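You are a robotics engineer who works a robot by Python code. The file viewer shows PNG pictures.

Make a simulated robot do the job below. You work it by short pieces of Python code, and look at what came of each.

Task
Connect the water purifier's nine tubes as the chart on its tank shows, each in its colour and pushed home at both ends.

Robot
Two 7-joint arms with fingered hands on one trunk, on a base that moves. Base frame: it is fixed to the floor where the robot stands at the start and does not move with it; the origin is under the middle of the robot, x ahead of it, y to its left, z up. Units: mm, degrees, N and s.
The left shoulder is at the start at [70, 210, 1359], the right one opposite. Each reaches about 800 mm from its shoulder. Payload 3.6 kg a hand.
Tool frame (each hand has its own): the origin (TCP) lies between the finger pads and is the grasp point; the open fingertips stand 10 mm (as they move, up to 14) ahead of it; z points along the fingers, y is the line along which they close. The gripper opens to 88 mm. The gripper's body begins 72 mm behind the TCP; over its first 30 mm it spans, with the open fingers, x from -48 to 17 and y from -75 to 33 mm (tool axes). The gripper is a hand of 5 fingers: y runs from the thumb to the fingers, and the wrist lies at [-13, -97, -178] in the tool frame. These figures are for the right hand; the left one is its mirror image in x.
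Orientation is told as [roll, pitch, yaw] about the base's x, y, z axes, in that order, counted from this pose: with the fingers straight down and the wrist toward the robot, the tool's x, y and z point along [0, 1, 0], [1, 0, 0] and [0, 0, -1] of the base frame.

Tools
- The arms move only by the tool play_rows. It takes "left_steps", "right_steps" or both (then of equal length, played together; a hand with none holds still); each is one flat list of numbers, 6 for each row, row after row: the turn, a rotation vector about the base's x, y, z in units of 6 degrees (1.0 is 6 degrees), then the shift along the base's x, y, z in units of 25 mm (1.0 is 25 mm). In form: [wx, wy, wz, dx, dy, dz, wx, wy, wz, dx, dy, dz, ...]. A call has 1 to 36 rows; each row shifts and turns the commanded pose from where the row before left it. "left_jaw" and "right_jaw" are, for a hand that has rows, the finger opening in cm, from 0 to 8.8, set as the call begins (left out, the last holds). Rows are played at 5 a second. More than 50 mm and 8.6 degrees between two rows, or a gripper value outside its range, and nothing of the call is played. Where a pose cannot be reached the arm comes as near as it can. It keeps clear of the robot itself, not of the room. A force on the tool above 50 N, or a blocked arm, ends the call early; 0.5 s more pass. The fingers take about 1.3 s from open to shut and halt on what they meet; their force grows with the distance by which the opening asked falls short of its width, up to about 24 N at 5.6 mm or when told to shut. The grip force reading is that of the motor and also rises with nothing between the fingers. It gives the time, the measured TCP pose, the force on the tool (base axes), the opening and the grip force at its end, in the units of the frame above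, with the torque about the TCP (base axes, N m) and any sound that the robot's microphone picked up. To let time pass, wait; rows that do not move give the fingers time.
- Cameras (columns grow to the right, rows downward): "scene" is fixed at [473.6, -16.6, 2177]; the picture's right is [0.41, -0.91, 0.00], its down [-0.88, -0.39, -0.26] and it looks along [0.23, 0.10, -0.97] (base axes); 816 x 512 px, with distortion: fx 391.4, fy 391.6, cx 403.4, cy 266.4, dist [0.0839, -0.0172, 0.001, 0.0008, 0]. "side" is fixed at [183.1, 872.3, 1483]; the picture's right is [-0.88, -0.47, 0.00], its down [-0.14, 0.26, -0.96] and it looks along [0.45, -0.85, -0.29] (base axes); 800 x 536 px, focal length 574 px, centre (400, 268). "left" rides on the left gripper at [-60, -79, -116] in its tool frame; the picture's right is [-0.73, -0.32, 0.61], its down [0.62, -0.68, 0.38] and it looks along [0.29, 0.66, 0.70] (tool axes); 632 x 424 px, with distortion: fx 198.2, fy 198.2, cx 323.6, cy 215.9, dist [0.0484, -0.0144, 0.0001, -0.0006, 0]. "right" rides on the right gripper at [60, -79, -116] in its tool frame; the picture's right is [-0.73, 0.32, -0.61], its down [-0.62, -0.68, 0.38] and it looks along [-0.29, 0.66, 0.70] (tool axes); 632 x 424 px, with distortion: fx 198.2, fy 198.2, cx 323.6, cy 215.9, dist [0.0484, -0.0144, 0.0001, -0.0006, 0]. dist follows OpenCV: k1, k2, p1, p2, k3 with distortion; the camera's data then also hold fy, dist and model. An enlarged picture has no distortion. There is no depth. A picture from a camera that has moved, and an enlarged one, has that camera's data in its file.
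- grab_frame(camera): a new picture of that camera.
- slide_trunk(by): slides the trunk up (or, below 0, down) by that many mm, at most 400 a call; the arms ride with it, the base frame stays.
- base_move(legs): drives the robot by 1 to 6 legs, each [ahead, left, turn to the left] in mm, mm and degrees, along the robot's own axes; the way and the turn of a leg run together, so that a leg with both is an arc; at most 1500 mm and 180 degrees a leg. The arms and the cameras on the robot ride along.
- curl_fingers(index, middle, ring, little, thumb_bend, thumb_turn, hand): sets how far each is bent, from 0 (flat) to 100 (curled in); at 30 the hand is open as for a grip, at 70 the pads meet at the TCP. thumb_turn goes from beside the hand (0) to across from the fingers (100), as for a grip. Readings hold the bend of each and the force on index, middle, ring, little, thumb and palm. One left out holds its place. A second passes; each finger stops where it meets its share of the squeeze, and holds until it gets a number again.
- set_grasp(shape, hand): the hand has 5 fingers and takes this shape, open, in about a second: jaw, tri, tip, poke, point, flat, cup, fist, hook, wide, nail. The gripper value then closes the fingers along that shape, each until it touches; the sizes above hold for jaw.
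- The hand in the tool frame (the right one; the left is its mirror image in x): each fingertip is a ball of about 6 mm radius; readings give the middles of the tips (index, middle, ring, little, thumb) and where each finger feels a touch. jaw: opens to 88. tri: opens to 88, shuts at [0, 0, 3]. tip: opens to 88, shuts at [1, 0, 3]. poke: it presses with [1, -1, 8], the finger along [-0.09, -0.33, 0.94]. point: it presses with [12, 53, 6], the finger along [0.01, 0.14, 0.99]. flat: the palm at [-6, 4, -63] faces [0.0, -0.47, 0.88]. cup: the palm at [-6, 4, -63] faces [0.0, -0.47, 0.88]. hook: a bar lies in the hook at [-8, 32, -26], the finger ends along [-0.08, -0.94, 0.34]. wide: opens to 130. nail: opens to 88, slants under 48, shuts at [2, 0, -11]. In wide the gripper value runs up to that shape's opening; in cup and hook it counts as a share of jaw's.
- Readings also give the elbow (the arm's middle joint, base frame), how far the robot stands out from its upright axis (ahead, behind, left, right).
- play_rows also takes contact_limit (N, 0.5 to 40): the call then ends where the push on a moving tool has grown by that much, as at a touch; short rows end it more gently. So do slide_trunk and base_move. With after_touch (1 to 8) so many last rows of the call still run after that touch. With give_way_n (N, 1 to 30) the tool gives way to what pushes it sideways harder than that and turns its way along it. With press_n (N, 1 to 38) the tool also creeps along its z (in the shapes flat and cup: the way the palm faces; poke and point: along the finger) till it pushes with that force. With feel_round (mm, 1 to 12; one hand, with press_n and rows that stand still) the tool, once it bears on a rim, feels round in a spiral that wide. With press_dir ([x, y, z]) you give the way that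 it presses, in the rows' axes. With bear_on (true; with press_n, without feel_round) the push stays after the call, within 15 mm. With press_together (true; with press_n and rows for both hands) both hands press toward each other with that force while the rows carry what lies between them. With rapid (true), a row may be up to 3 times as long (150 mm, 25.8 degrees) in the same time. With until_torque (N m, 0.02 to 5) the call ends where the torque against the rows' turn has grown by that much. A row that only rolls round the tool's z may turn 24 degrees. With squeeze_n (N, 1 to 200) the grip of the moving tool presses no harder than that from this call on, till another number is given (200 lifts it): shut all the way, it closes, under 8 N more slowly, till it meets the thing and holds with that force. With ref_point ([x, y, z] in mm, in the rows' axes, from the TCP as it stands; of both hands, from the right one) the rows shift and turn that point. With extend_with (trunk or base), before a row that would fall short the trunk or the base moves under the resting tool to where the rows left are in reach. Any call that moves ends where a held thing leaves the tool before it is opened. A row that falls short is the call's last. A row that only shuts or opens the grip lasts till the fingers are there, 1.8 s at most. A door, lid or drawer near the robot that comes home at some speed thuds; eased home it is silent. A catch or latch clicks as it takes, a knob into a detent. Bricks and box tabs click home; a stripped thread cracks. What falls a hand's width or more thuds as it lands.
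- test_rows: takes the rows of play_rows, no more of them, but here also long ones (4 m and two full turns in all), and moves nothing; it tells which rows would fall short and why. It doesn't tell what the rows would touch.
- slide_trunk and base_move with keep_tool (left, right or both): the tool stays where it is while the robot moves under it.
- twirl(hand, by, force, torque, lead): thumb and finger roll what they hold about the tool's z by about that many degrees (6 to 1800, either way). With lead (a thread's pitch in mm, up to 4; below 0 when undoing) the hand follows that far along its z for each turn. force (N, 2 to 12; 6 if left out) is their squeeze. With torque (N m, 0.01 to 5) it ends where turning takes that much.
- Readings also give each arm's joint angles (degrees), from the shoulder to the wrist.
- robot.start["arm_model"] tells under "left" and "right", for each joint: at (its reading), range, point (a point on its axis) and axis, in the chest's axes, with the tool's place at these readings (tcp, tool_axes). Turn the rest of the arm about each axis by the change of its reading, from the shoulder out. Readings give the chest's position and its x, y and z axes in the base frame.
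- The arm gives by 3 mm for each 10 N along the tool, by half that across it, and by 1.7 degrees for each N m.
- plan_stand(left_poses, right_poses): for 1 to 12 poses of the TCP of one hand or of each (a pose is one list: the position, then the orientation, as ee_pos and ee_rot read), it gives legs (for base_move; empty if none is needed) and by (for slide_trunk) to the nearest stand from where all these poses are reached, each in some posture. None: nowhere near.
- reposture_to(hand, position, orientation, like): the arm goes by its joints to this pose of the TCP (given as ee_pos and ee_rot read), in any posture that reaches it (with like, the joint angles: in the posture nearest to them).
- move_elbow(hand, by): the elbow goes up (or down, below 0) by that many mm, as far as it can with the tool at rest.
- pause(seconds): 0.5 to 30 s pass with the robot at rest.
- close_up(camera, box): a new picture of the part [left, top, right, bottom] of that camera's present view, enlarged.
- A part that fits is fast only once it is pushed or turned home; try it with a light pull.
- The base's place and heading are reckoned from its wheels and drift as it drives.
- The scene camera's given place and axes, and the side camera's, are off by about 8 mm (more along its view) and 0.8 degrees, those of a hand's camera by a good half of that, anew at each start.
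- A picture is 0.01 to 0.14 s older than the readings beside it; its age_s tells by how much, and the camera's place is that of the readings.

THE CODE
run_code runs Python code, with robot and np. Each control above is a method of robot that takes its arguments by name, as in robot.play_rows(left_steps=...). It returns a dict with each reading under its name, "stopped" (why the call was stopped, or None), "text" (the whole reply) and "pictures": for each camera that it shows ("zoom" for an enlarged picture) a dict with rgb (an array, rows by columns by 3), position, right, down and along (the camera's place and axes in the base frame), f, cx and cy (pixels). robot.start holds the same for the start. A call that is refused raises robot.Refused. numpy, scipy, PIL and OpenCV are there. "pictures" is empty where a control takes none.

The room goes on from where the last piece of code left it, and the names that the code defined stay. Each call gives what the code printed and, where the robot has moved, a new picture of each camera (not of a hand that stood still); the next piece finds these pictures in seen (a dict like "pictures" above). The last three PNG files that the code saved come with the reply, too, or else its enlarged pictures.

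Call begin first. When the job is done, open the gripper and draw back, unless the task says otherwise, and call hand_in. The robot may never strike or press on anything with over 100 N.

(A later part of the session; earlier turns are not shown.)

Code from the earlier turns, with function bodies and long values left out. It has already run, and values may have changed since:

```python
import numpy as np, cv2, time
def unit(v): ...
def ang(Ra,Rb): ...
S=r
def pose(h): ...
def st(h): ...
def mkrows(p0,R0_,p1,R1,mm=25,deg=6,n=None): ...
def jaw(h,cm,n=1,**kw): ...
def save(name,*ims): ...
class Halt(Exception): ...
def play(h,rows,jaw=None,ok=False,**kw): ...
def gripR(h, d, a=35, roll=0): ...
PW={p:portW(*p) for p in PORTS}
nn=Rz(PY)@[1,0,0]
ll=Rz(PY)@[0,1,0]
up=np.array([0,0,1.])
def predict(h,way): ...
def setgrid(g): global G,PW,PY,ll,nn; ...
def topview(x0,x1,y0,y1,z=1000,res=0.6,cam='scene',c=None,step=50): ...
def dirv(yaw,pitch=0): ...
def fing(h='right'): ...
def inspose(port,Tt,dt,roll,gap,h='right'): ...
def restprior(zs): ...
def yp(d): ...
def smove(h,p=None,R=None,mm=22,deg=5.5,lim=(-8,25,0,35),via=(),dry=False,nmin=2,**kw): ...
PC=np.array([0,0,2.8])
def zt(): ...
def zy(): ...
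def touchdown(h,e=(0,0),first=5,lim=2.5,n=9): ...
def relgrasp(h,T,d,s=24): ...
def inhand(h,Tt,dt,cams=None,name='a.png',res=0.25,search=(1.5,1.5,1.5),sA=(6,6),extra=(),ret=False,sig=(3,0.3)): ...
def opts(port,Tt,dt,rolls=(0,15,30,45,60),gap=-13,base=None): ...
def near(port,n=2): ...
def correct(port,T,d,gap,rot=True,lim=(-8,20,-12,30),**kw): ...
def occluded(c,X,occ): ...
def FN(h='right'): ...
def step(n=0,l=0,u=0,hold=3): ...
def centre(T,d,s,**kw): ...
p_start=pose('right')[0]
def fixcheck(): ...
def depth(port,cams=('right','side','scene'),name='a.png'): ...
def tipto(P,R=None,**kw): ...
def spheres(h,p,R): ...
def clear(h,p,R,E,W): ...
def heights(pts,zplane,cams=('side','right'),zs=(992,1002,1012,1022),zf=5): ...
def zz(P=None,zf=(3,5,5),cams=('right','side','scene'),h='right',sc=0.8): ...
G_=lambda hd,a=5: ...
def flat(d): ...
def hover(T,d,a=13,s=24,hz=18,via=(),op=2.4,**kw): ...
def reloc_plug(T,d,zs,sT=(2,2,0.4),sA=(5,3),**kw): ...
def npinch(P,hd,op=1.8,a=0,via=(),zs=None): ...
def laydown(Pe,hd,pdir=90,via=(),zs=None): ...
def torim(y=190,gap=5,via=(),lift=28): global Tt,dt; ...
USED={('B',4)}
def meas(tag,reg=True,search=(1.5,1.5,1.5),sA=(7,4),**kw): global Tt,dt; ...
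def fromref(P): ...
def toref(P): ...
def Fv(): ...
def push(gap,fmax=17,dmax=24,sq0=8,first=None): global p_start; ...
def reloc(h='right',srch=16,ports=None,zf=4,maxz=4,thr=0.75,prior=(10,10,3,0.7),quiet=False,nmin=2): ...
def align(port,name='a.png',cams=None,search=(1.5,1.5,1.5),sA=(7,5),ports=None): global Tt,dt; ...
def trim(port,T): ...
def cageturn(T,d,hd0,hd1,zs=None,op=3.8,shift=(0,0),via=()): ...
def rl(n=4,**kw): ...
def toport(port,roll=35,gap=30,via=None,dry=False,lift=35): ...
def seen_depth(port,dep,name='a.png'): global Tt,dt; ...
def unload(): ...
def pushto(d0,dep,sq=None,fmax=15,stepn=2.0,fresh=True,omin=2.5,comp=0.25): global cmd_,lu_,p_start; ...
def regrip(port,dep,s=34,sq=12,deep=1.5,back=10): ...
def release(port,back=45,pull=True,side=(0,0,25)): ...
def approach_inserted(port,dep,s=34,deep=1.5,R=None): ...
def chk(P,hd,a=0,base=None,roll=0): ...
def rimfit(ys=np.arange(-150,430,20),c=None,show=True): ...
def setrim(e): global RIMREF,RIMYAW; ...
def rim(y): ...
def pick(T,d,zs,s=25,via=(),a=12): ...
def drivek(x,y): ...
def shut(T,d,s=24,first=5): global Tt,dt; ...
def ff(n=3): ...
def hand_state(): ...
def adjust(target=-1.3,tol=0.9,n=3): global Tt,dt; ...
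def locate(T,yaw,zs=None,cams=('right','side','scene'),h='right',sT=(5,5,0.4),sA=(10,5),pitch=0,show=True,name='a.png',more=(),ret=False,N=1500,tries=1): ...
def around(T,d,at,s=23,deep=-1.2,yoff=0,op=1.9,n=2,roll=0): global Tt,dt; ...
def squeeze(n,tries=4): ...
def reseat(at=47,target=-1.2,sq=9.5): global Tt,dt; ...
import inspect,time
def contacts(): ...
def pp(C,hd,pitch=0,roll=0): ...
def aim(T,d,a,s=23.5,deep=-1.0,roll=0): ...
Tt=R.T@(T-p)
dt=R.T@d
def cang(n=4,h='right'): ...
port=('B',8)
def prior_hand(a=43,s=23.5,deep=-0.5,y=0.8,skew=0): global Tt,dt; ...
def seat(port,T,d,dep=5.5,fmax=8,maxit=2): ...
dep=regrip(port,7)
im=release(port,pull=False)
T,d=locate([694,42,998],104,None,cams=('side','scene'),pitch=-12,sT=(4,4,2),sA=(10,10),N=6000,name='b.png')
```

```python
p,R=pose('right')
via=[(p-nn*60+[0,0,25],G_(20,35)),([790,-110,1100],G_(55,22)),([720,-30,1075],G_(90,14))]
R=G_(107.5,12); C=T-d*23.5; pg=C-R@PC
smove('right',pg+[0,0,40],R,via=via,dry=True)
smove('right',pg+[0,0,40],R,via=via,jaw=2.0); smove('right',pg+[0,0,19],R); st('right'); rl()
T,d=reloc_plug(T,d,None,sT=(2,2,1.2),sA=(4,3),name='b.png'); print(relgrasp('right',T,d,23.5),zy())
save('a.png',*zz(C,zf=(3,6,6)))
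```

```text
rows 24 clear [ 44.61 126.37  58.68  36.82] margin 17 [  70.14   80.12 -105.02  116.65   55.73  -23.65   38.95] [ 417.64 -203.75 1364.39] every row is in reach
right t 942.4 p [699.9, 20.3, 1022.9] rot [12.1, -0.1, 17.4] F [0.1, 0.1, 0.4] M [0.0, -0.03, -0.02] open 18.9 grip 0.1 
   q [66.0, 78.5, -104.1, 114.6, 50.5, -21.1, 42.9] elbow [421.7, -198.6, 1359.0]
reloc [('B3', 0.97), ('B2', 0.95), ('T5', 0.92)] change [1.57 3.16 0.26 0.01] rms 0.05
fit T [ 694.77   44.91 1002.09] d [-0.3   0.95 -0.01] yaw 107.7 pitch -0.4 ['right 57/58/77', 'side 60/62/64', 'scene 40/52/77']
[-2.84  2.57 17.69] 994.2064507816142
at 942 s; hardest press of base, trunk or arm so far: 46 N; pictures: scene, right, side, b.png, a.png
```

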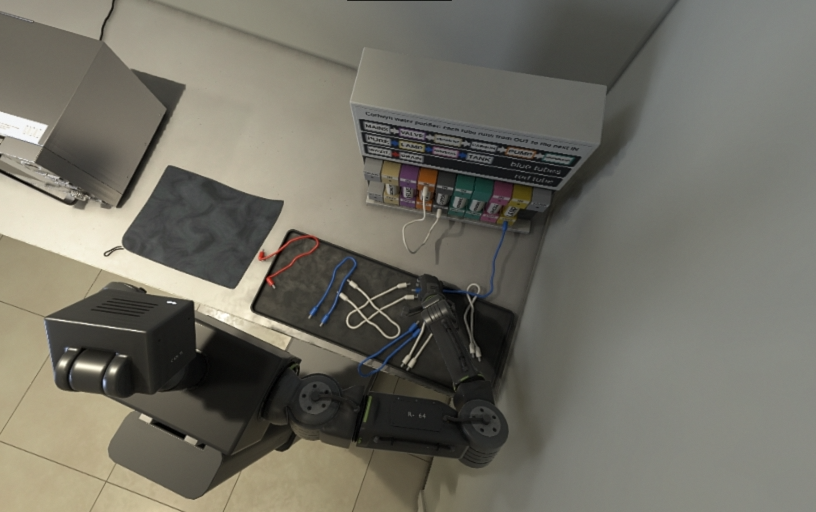

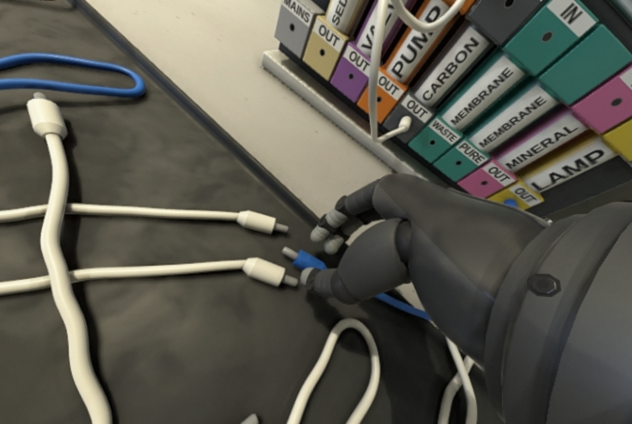

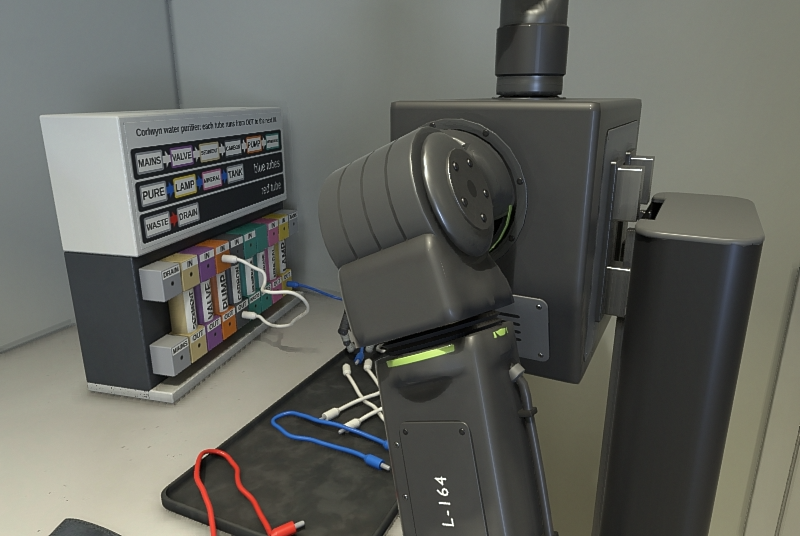

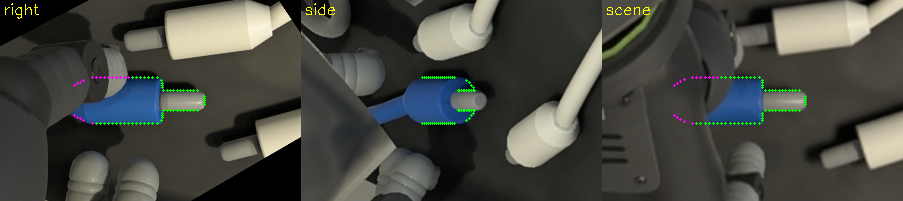

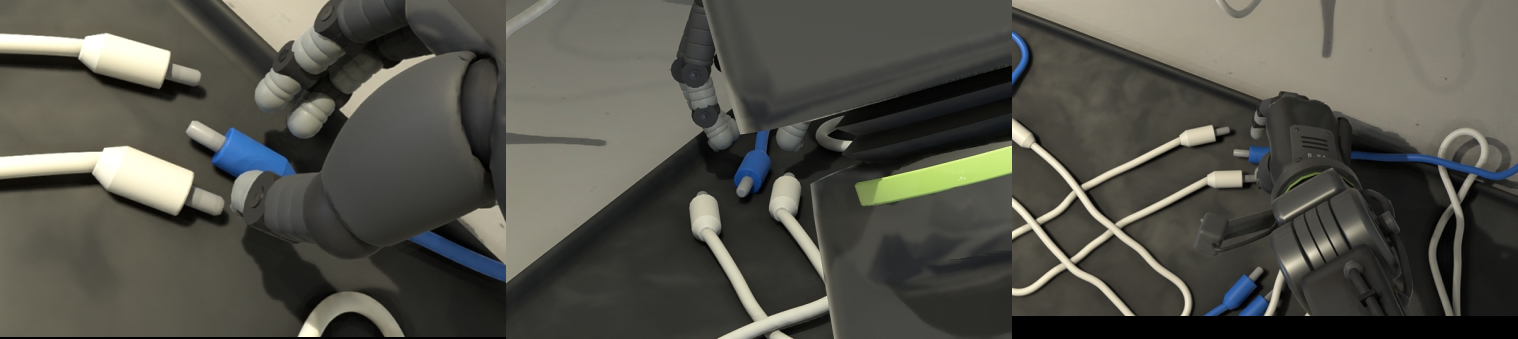

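```python
def wayrows(K,mm=20,deg=7):
    rows=[]
    for a,b in zip(K[:-1],K[1:]):
        n=int(max(1,np.ceil(max(np.linalg.norm(b[0]-a[0])/mm,ang(a[1],b[1])/deg)))); rows+=mkrows(a[0],a[1],b[0],b[1],n=n)
    return rows
def rimpose(y,hd,a,sg=23.5,sx=33,h=7.0):
    dr=dirv(hd); R=gripR('right',dr,a,0); C=rim(y)+[0,0,h]+dr*(sx-sg); return C-R@PC,R,C+dr*sg
def shut2(T,d,s=23.5,first=10,op=0.6,sq=6,side=0):
    global Tt,dt
    p,R=pose('right'); C=T-d*s; e=C+R[:,1]*side-(p+R@PC)
    touchdown('right',e[:2],first=first,lim=2.5); p,R=pose('right'); print('  rel at touch',relgrasp('right',T,d,s),'PCz-Cz %.1f'%((p+R@PC)[2]-C[2]))
    play('right',[[0]*6]*4,op,squeeze_n=sq,press_n=4.5,press_dir=[0,0,-1]); fing()
    p,R=pose('right'); Tt=R.T@(T-p); dt=R.T@d; Tt[1]=0.8+dt[1]*s
def slant(y,hd,at=42,sg=23.5,sx=33,h=8.0,lift=22,via=(),op=0.6):
    global Tt,dt
    p,R=pose('right'); a0=np.degrees(np.arctan2(dt[2],dt[0]))
    p1,R1,T1=rimpose(y,hd,a0,sg,sx,h); p2,R2,T2=rimpose(y,hd,at,sg,sx,h)
    K=[(p,R),(p+[0,0,lift],R)]+list(via)+[(p1+[0,0,9],R1),(p1+[0,0,2],R1),(p1,R1)]
    mn=predict('right',K[1:]+[(p2,R2)]); 
    if mn[1]<1 or mn[0][3]<28: raise Halt('slant path %s'%(mn,))
    play('right',wayrows(K,mm=24,deg=8)); print('  at rim',ff(),'t',S['time'],pose('right')[0]-p1)
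    play('right',wayrows([(p1,R1),(p2,R2)],deg=5.5)+[[0]*6],op,squeeze_n=4.5); print('  turned',ff(),S['right_wrist_force'],pose('right')[0]-p2)
    p,R=pose('right'); prior_hand(at,sg,-0.5,1.0); cang(2)
shut2(T,d,first=11)
slant(-5,58)
im=meas('slant',search=(1.5,1.5,1.2),sA=(10,4)); print(np.round(hand_state(),1)); contacts(); save('a.png',im)
p,R=pose('right'); print(yp(R@dt),p+R@(Tt-dt*33)-rim(-5))
```

```text
>> stopped in row 8 (right hand): the force on the tool changed by as much as was asked; the commanded pose now lies on the row's line, as far along as the tool got
  rel at touch [-0.84 -1.08  1.85] PCz-Cz 2.0
  tips [[7.6, 9.5, 2.7], [-6.5, 11.0, 3.6], [-0.3, -12.1, 1.7]] touch [[6.9, 5.5, 4.0], [-9.0, 5.7, 4.9], [0.0, -7.3, 2.9]] f [3.0, 3.6, 0.1, 0.1, 5.7, 0.0] open 11.8 grip 5.8 t 947.0
  at rim I 2.9 M 3.2 T 6.2 o 11.2 t 949.4 [ 0.03 -0.25  2.16]
  turned I 1.9 M 1.6 T 3.2 o 10.7 [0.3, 1.4, 1.5] [-0.5  -0.47 -0.79]
  contact angles I 21 M -55 T -7 I 1.8 M 1.3 T 3.1 o 12.0 y [  9.9  10.6 -12. ]
reloc [('B3', 0.99)] change [-0.1  -0.13 -0.49 -0.  ] rms 0.00
slant t 952.2 grip 2.9 [1.8, 1.3, 0.0, 0.0, 3.1, 0.0]
fit T [ 754.53   24.9  1013.38] d [ 0.33  0.94 -0.  ] yaw 71.0 pitch -0.2 ['right 8/19/75', 'side 46/56/77', 'scene 48/51/75']
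  in hand: tip [16.68 -4.91 18.76] a 42.2 skew -12.7 s 23.6 y 0.3 deep -0.6
[23.6 -0.6 42.2]
  tips: I s19.3 y10.9 up5.0 r12.0 ang25 | M s31.3 y8.9 up-4.9 r10.1 ang-29 | R s74.4 y-16.2 up28.0 r32.4 ang60 | L s83.8 y-20.8 up24.7 r32.3 ang50 | T s21.7 y-12.1 up1.2 r12.2 ang5
  touch: s19.7 y7.2 up3.8 ang28 | s31.3 y6.7 up-1.7 ang-14 | s20.8 y-7.5 up1.9 ang14
(70.95357184766985, -0.24454626228040371) [ 1.7  -1.3   6.91]
at 954 s; hardest press of base, trunk or arm so far: 46 N; pictures: scene, right, side, a.png
```

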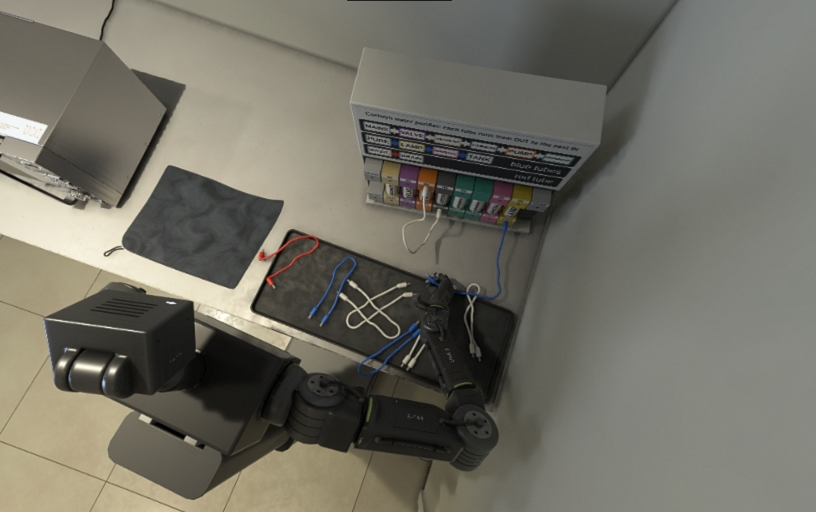

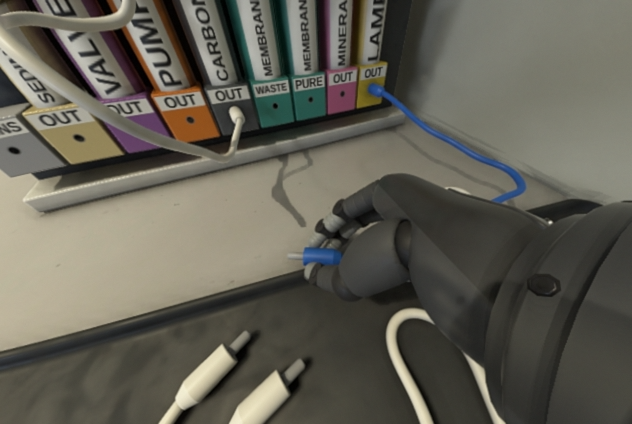

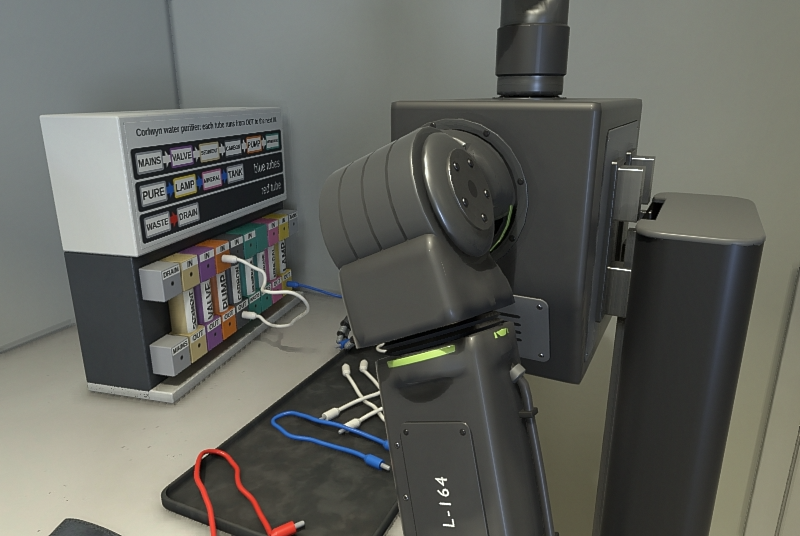

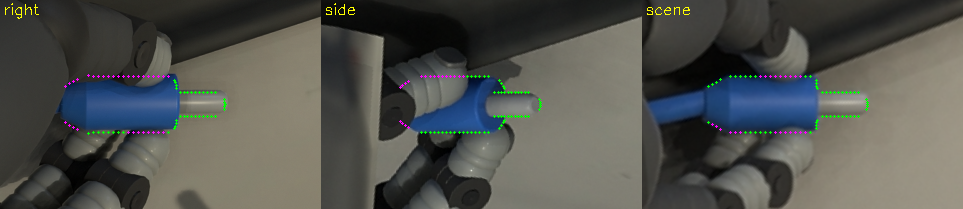

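```python
play('right',[[0,0,0,0,0,1/25]]+[[0]*6]*3,0.6,squeeze_n=11); fing(); cang(3)
play('right',[[0,0,0,0,0,5/25]]*2+[[0]*6]); cang(2)
im=meas('firm',search=(1.2,1.2,1.2),sA=(6,6)); print(np.round(hand_state(),1)); contacts(); save('a.png',im)
```

```text
tips [[8.1, 9.3, 2.6], [-8.0, 10.7, 2.9], [-0.2, -12.0, 1.9]] touch [[5.7, 5.6, 2.6], [-6.7, 8.3, 0.9], [-0.5, -7.0, 2.1]] f [3.4, 2.7, 0.0, 0.1, 6.2, 0.1] open 11.4 grip 7.8 t 956.0
  contact angles I 22 M -42 T -0 I 3.4 M 2.7 T 6.2 o 11.4 y [  9.3  10.7 -12. ]
  contact angles I 30 M -46 T 2 I 3.4 M 3.0 T 6.3 o 11.4 y [  9.3  10.7 -12. ]
reloc [('B3', 0.99), ('B5', 0.96), ('B6', 0.96)] change [-0.6  -1.56  1.52 -0.01] rms 0.02
firm t 957.8 grip 7.9 [3.4, 3.0, 0.0, 0.0, 6.3, 0.0]
fit T [ 754.85   22.5  1025.68] d [ 0.35  0.94 -0.01] yaw 69.8 pitch -0.4 ['right 30/36/75', 'side 41/47/77', 'scene 35/44/75']
  in hand: tip [16.19 -2.85 16.84] a 42.3 skew -11.6 s 21.6 y 1.5 deep 0.5
[21.6  0.4 42.3]
  tips: I s17.7 y8.8 up5.1 r10.2 ang30 | M s29.4 y7.8 up-6.0 r9.8 ang-37 | R s74.2 y-15.4 up28.7 r32.5 ang62 | L s84.2 y-19.3 up24.0 r30.8 ang51 | T s19.9 y-13.4 up0.0 r13.4 ang0
  touch: s19.1 y5.2 up2.8 ang28 | s29.6 y5.7 up-4.1 ang-36 | s19.9 y-8.6 up0.0 ang0
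at 958 s; hardest press of base, trunk or arm so far: 46 N; pictures: scene, right, side, a.png
```

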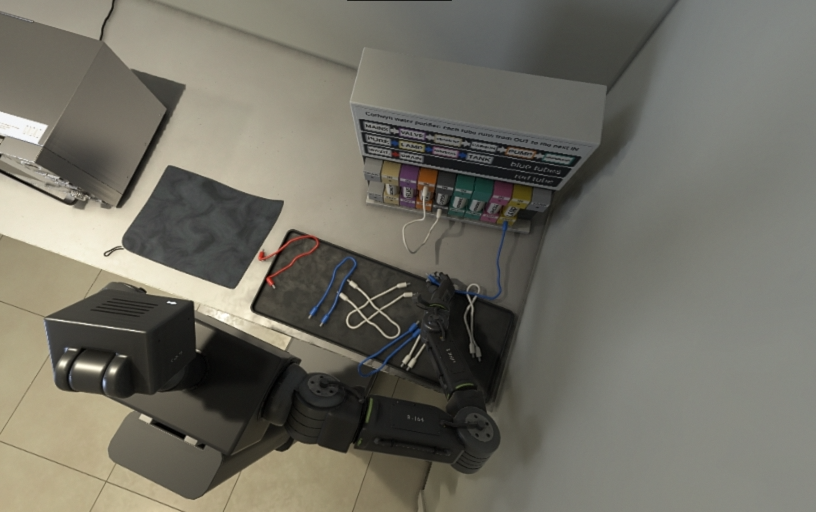

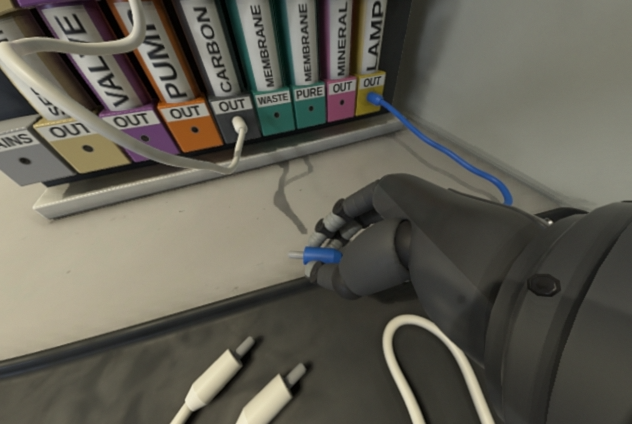

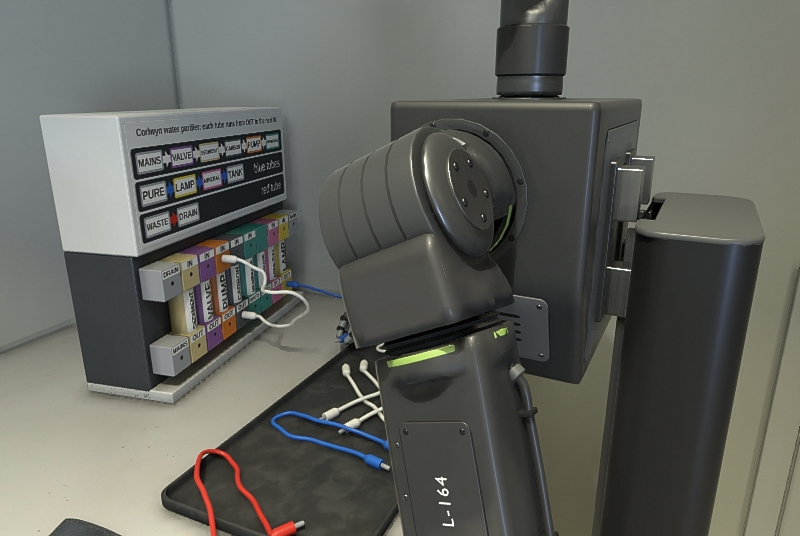

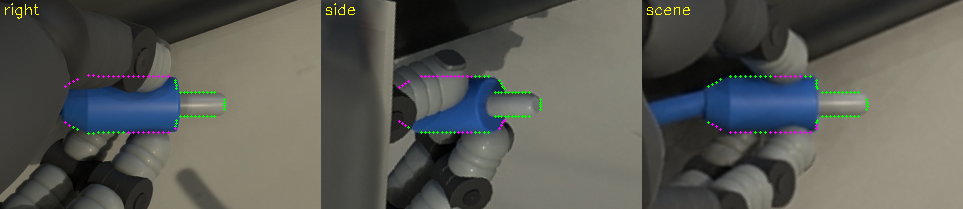

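```python
port=('T',7)
def pclear(port,roll,gap=-6):
    p1,R1=inspose(port,Tt,dt,roll,gap); return clear('right',p1,R1,np.array(S['right_elbow']),p1+R1@[-13,-97,-178.])
for ro in (15,30,45): print(ro,pclear(port,ro))
p,R=pose('right')
via=[(p+[5,-5,30],R),pp([790,-45,1115],48,0,12),pp(PW[port]-nn*115+[0,0,-12],24,0,25)]
toport(port,roll=30,gap=30,via=via,dry=True)
toport(port,roll=30,gap=30,via=via); cang(2)
T,d=align(port,sA=(8,8),search=(1.2,1.2,1.2)); print(np.round(hand_state(),1),pclear(port,30)); contacts()
```

```text
15 [185.61 254.28   4.68  50.19]
30 [184.32 263.95   4.68  50.19]
45 [183.65 266.28   4.68  50.19]
rows 17 clear [29.6  80.74 40.68 39.61] margin 9 [ 70.8   56.98 -68.02  80.08  56.5  -72.4  133.85] [ 528.22 -151.11 1345.81] every row is in reach
right t 961.9 p [926.5, -96.8, 1191.4] rot [35.6, 29.5, -90.9] F [-0.7, 0.5, -0.3] M [0.03, -0.02, 0.01] open 9.1 grip 7.4 
   q [71.4, 57.4, -69.4, 80.0, 57.4, -71.4, 133.7] elbow [528.0, -146.1, 1349.7]
  contact angles I 23 M -54 T -10 I 4.8 M 3.8 T 6.6 o 9.1 y [  9.9  10.7 -10.6]
reloc [('T7', 0.98), ('T8', 0.97), ('T5', 0.9), ('T9', 0.98)] change [-0.74  0.27 -2.16 -0.01] rms 0.02
fit T [ 949.45  -89.61 1186.31] d [ 0.93  0.36 -0.08] yaw 21.4 pitch -4.6 ['right 42/42/75', 'side 44/48/73', 'scene 0/0/71']
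  in hand: tip [13.87 -4.12 20.41] a 51.0 skew -16.6 s 22.7 y 2.4 deep -0.3
  tip vs hole: gap 27.3 left 2.74 up -1.97 | nose left 9.0 up -4.6 deg
[22.7 -0.1 51. ] [185.03 257.21   6.41  87.28]
  tips: I s19.4 y8.8 up5.6 r10.5 ang32 | M s30.5 y6.4 up-6.0 r8.7 ang-43 | R s77.5 y-22.1 up20.9 r30.4 ang43 | L s86.3 y-26.6 up14.7 r30.4 ang29 | T s21.2 y-13.1 up-0.2 r13.1 ang-1
  touch: s20.6 y5.5 up3.9 ang35 | s30.6 y3.8 up-3.0 ang-38 | s22.3 y-8.5 up0.9 ang6
at 963 s; hardest press of base, trunk or arm so far: 46 N; pictures: scene, right, side, a.png
```

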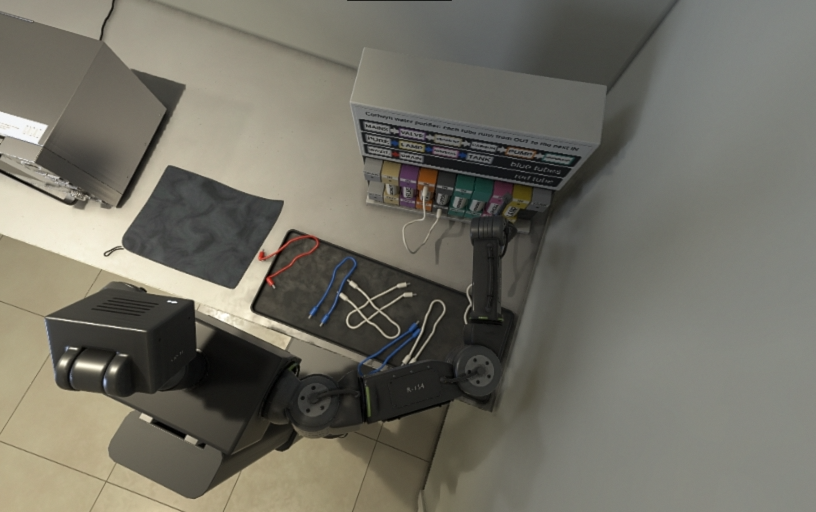

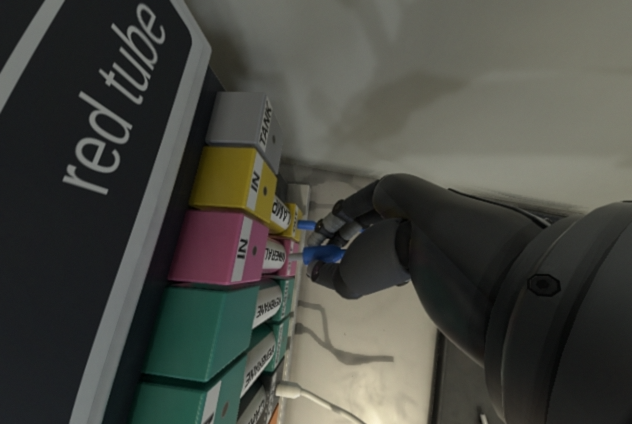

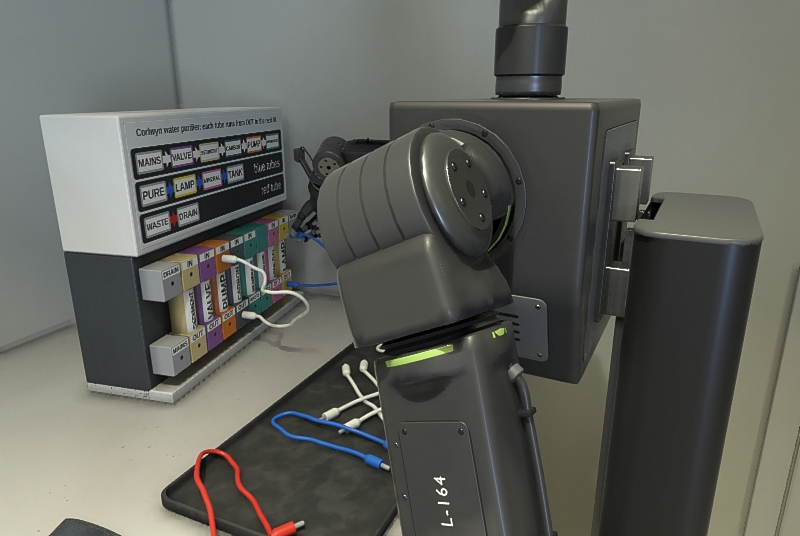

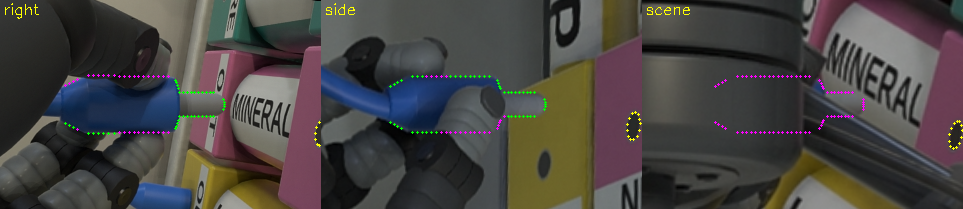

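```python
p1,R1=inspose(port,Tt,dt,38,14); smove('right',p1,R1,dry=True)
smove('right',p1,R1,mm=12,deg=4); st('right')
T,d=align(port,sA=(5,5),search=(1.2,1.2,1.2)); print(np.round(hand_state(),1),pclear(port,38)); cang(2)
T,d,res=seat(port,T,d,dep=6.3,maxit=1)
```

```text
rows 5 clear [184.76 261.76  26.41  87.87] margin 10 [ 70.53  55.38 -67.74  77.92  57.16 -70.71 144.22] [ 535.49 -144.93 1343.14] every row is in reach
right t 964.2 p [937.5, -93.0, 1191.5] rot [38.7, 36.2, -98.4] F [0.1, 0.0, -0.4] M [0.01, -0.02, -0.03] open 9.0 grip 8.1 
   q [69.9, 55.9, -67.2, 78.6, 56.9, -70.6, 144.6] elbow [534.1, -144.6, 1345.7]
reloc [('T7', 0.98), ('T8', 0.98), ('T5', 0.88), ('T9', 0.98)] change [ 0.37 -0.19  1.21 -0.02] rms 0.06
fit T [ 962.04  -90.22 1190.16] d [0.97 0.24 0.  ] yaw 13.7 pitch 0.1 ['right 39/40/75', 'side 42/42/71', 'scene 10/14/71']
  in hand: tip [15.61 -4.32 18.69] a 52.0 skew -17.7 s 22.4 y 2.5 deep 2.5
  tip vs hole: gap 15.4 left -0.29 up 0.67 | nose left 1.4 up 0.1 deg
[22.4  2.8 52. ] [182.63 259.37   6.46  93.35]
  contact angles I 18 M -47 T -15 I 4.9 M 3.5 T 6.4 o 9.0 y [ 9.9 10.7 -8.6]
reloc [('T7', 0.97), ('T8', 0.96), ('T5', 0.87), ('T9', 0.98)] change [-1.18  0.6  -0.36 -0.03] rms 0.04
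fit T [ 971.86  -86.67 1189.94] d [ 0.98  0.21 -0.01] yaw 11.9 pitch -0.6 ['right 40/41/73', 'side 35/40/71', 'scene 3/5/71']
  in hand: tip [14.35 -4.42 19.51] a 51.9 skew -17.2 s 22.3 y 2.2 deep 1.0
  tip vs hole: gap 3.8 left 0.25 up 0.81 | nose left -0.3 up -0.6 deg
[22.3  1.2 51.9] I 4.9 M 3.4 T 6.5 o 9.0
c1.5 e1.5 a2.9 Fn -0.2 Fy -0.1 Fx 0.0 o8.3
c3.5 e2.4 a3.0 Fn -2.2 Fy -0.1 Fx 0.4 o8.3
c5.5 e3.8 a3.1 Fn -3.1 Fy -0.2 Fx 0.3 o8.1
c7.5 e5.6 a6.4 Fn -3.4 Fy 0.5 Fx 0.3 o7.5
c9.5 e6.6 a8.2 Fn -5.1 Fy 0.0 Fx 0.9 o6.1
depth [4.5, 3.6, 0.0, 0.0, 6.4, 0.1]
  depth 8.8 nose left 2.1 up 3.7 | s 21.9 a 50.0
at 977 s; hardest press of base, trunk or arm so far: 46 N; pictures: scene, right, side, a.png, b.png
```

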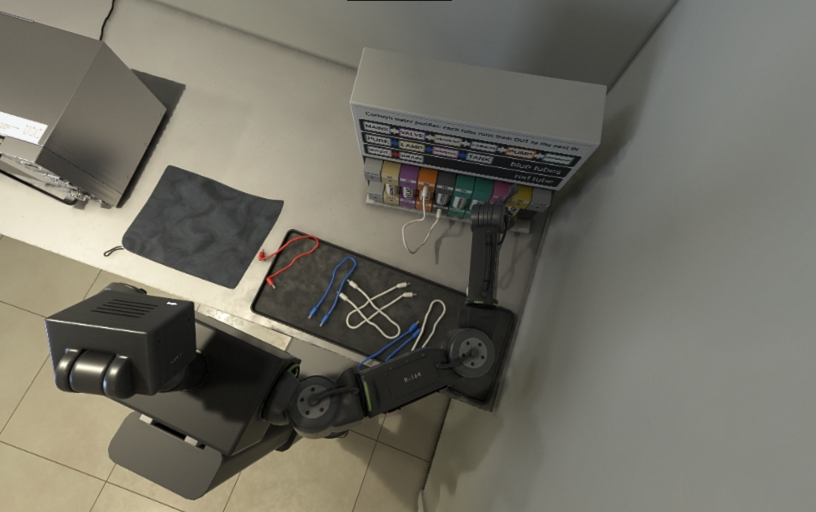

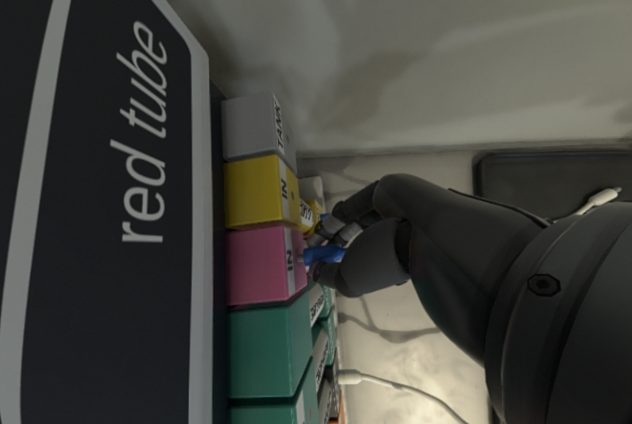

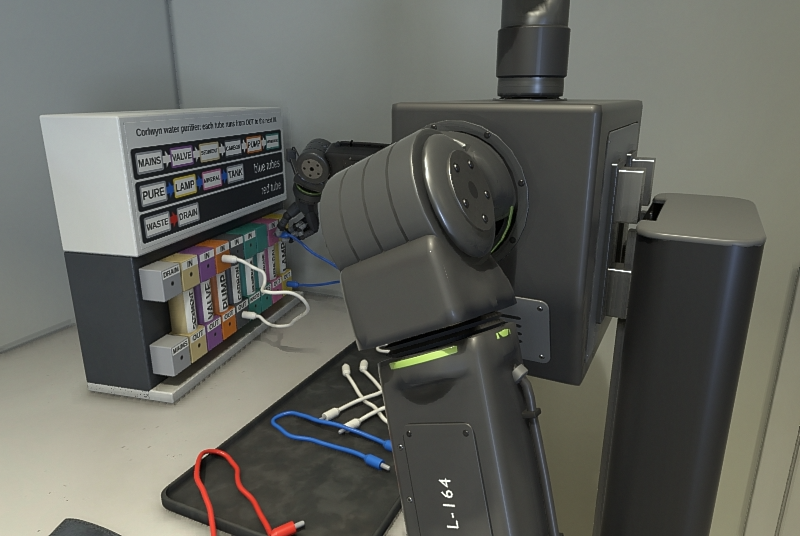

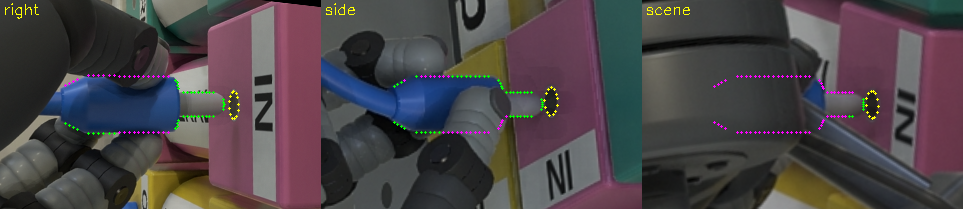

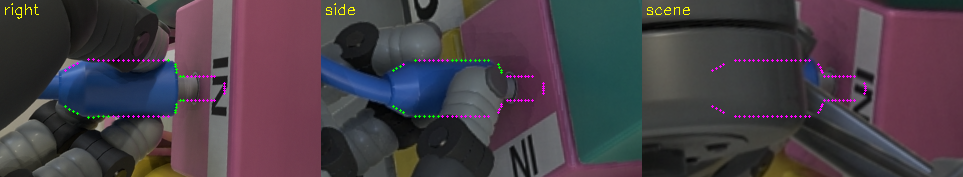

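```python
def rollof(R):
    uo=unit(R[:,2]-nn*(R[:,2]@nn)); return float(np.degrees(np.arctan2(uo@ll,-uo[2])))
def regrip2(port,dep,s=33.5,sq=12,deep=1.5,back=10,a=46,roll=None,yb=1.0):
    global Tt,dt
    unload(); jaw('right',2.1,3); p,R=pose('right'); roll=rollof(R) if roll is None else roll
    R1=gripR('right',nn,a,roll); C=p+R@PC-nn*back
    smove('right',C-R1@PC,R1,lim=(-8,20,-12,30),mm=8,deg=5); dt=R1.T@nn
    reloc(ports=[q for q in near(port,3) if q not in USED and q!=port][:4],srch=6,zf=4,maxz=3,prior=(1.5,1.5,1.5,0.05),thr=0.68,nmin=1,quiet=True)
    T,d=seen_depth(port,dep,name='b.png'); p,R=pose('right'); dep=(T-PW[port])@nn; d=unit(d+nn); T=PW[port]+d*dep
    uo=unit(R[:,2]-d*(R[:,2]@d)); ft=np.array(S['right_fingertips']); yc=((ft[0,1]+ft[1,1])/2+ft[4,1])/2+yb
    e=(T-d*s+uo*deep)-(p+R@(PC+[0,yc,0])); print('  shift',R.T@e); play('right',[[0,0,0,*(e/2/25)]]*2); play('right',[[0]*6]*4,0,squeeze_n=sq); fing(); print(Fv())
    return dep
def pushhome(port,d0,fend=15.0,fmax=20,bias=0.13,comp=0.35):
    global p_start
    p_start,R=pose('right'); yv=unit(R[:,1]-nn*(R[:,1]@nn)); xv=np.cross(nn,yv); cmd=0; lu=np.zeros(3); log=[]; snap=False; res='far'
    for k in range(16):
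        n=3.0 if -Fv()[0]<9 else 2.0
        r=play('right',[[0,0,0,*((nn*n+lu)/25)]]+[[0]*6]*2,ok=True); cmd+=n; F=Fv(); Fw=ll*F[1]+up*F[2]
        sn='snap' in r['text'] or 'click' in r['text']; snap|=sn
        log.append('c%.1f e%.1f Fn %.1f Fy %.1f Fx %.1f o%.1f%s'%(cmd+d0,cmd+d0+0.62*min(0,F[0]+0.4),F[0],Fw@yv,Fw@xv,S['right_opening'],' SNAP' if sn else ''))
        ey=Fw@yv+bias*F[0]; lu=yv*float(np.clip(comp*ey*1.5,-1.2,1.2))*(abs(ey)>0.6)+xv*float(np.clip(comp*(Fw@xv),-0.7,0.7))*(abs(Fw@xv)>1.2)
        if r.get('stopped'): res='stopped'; break
        if snap and -F[0]>fend: res='home'; break
        if -F[0]>fmax: res='force'; break
        if cmd+d0+0.62*min(0,F[0]+0.4)>19: res='slipped'; break
    print('\n'.join(log)); print(res,S['right_finger forces']); return res
print(rollof(pose('right')[1]))
dep=regrip2(port,7.5); print(dep)
res=pushhome(port,dep)
if res=='home': save('a.png',release(port,pull=False))
```

```text
16.758642437987696
reloc: too few holes 0
  depth 7.0 nose left -0.8 up 2.6 | s 32.6 a 43.2
  shift [-2.07  1.69  0.92]
  tips [[8.3, 10.8, 4.3], [-7.8, 2.5, 1.6], [0.6, -9.6, 1.4]] touch [[7.7, 7.6, 3.9], [-4.2, 1.5, -0.1], [1.2, -6.4, 3.2]] f [6.3, 1.4, 0.0, 0.1, 7.5, 0.0] open 6.1 grip 10.0 t 985.4
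[-0.22  0.02 -0.08]
7.042951768679555
  >> heard: snap
c10.0 e7.9 Fn -3.8 Fy 0.3 Fx 0.1 o5.2
c13.0 e8.7 Fn -7.4 Fy -1.0 Fx -0.3 o5.2
c16.0 e9.9 Fn -10.3 Fy -0.4 Fx 0.4 o5.2
c18.0 e10.6 Fn -12.4 Fy 0.4 Fx -0.4 o5.2
c20.0 e13.0 Fn -11.7 Fy 0.8 Fx 0.6 o5.0 SNAP
c22.0 e14.6 Fn -12.4 Fy 1.3 Fx 0.9 o5.0
c24.0 e14.9 Fn -15.1 Fy 1.5 Fx 1.2 o5.0
home [10.0, 6.6, 0.0, 0.1, 10.4, 0.0]
reloc [('T5', 0.92), ('T8', 0.99), ('T9', 0.99), ('B6', 0.95)] change [ 1.76 -0.69 -0.28  0.03] rms 0.03
fit T [ 990.18  -83.86 1188.74] d [0.97 0.23 0.02] yaw 13.0 pitch 1.2 ['right 38/42/69', 'side 34/42/71', 'scene 26/37/71']
('T', 7) depth 12.94
at 995 s; hardest press of base, trunk or arm so far: 46 N; pictures: scene, right, side, b.png, a.png
```

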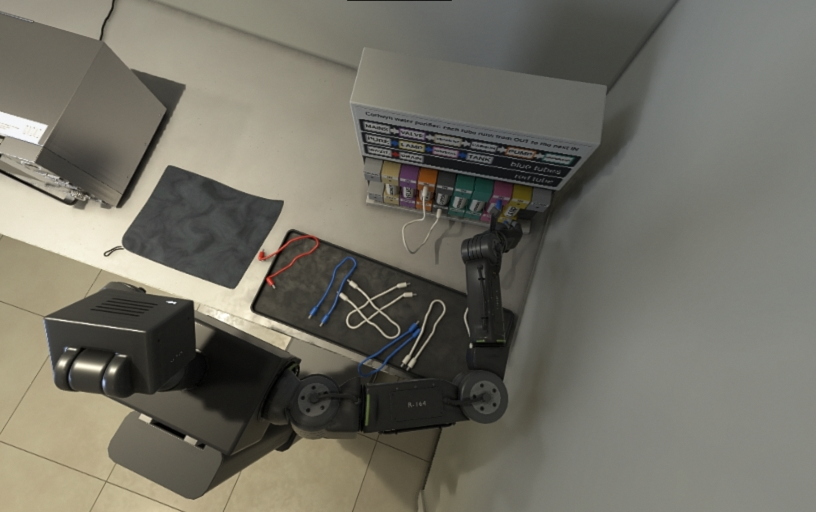

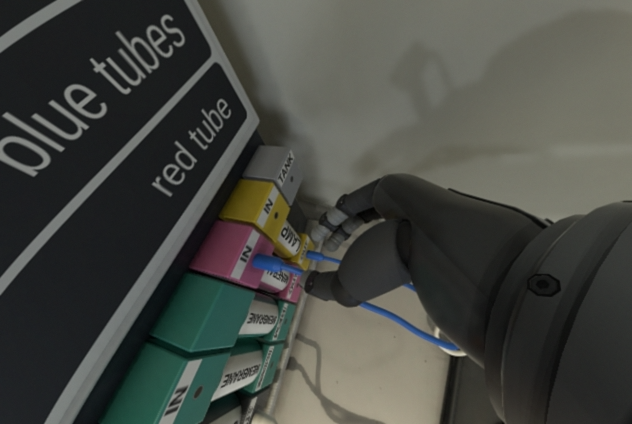

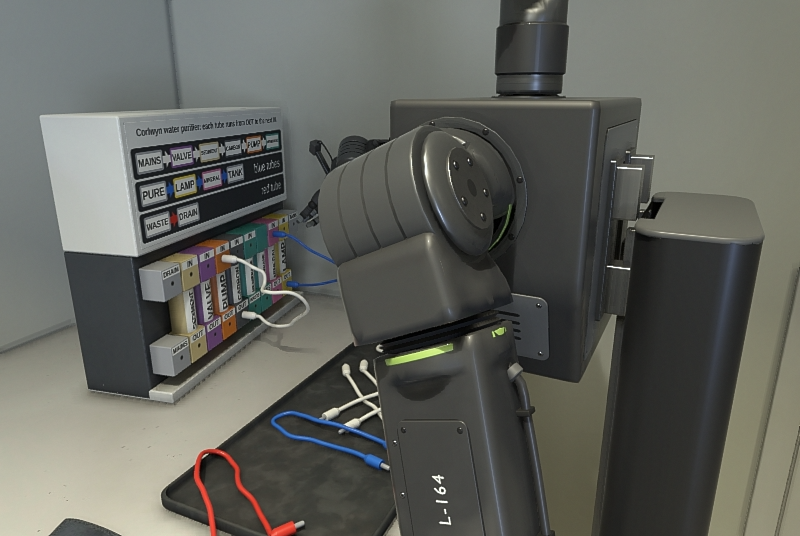

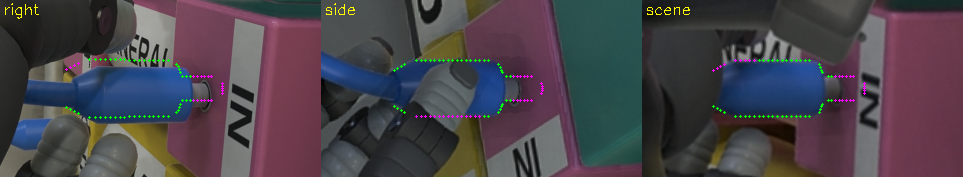

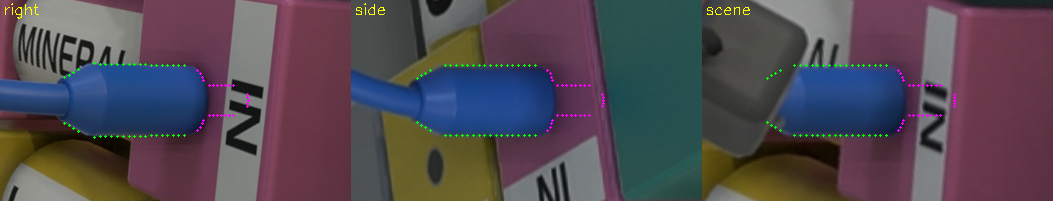

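```python
p,R=pose('right')
smove('right',[720,120,1170],G_(60,25),via=[(p-nn*70+[0,0,20],R),([770,0,1220],G_(30,35))]); st('right'); rl()
save('a.png',topview(400,1020,-280,420,res=0.8))
save('b.png',*zz([880,-120,1100],zf=(2,4,4),sc=1))
```

```text
right t 1000.5 p [718.3, 121.2, 1170.2] rot [25.0, -0.2, -29.7] F [-0.2, -0.3, 0.4] M [0.0, 0.02, -0.01] open 24.0 grip 0.1 
   q [67.8, 67.1, -84.5, 141.6, 29.8, -77.4, 118.1] elbow [481.5, -177.7, 1347.9]
reloc [('T0', 0.98), ('T2', 0.96), ('T4', 0.77)] change [ 0.2   0.46 -0.45  0.02] rms 0.01
at 1001 s; hardest press of base, trunk or arm so far: 46 N; pictures: scene, right, side, a.png, b.png
```

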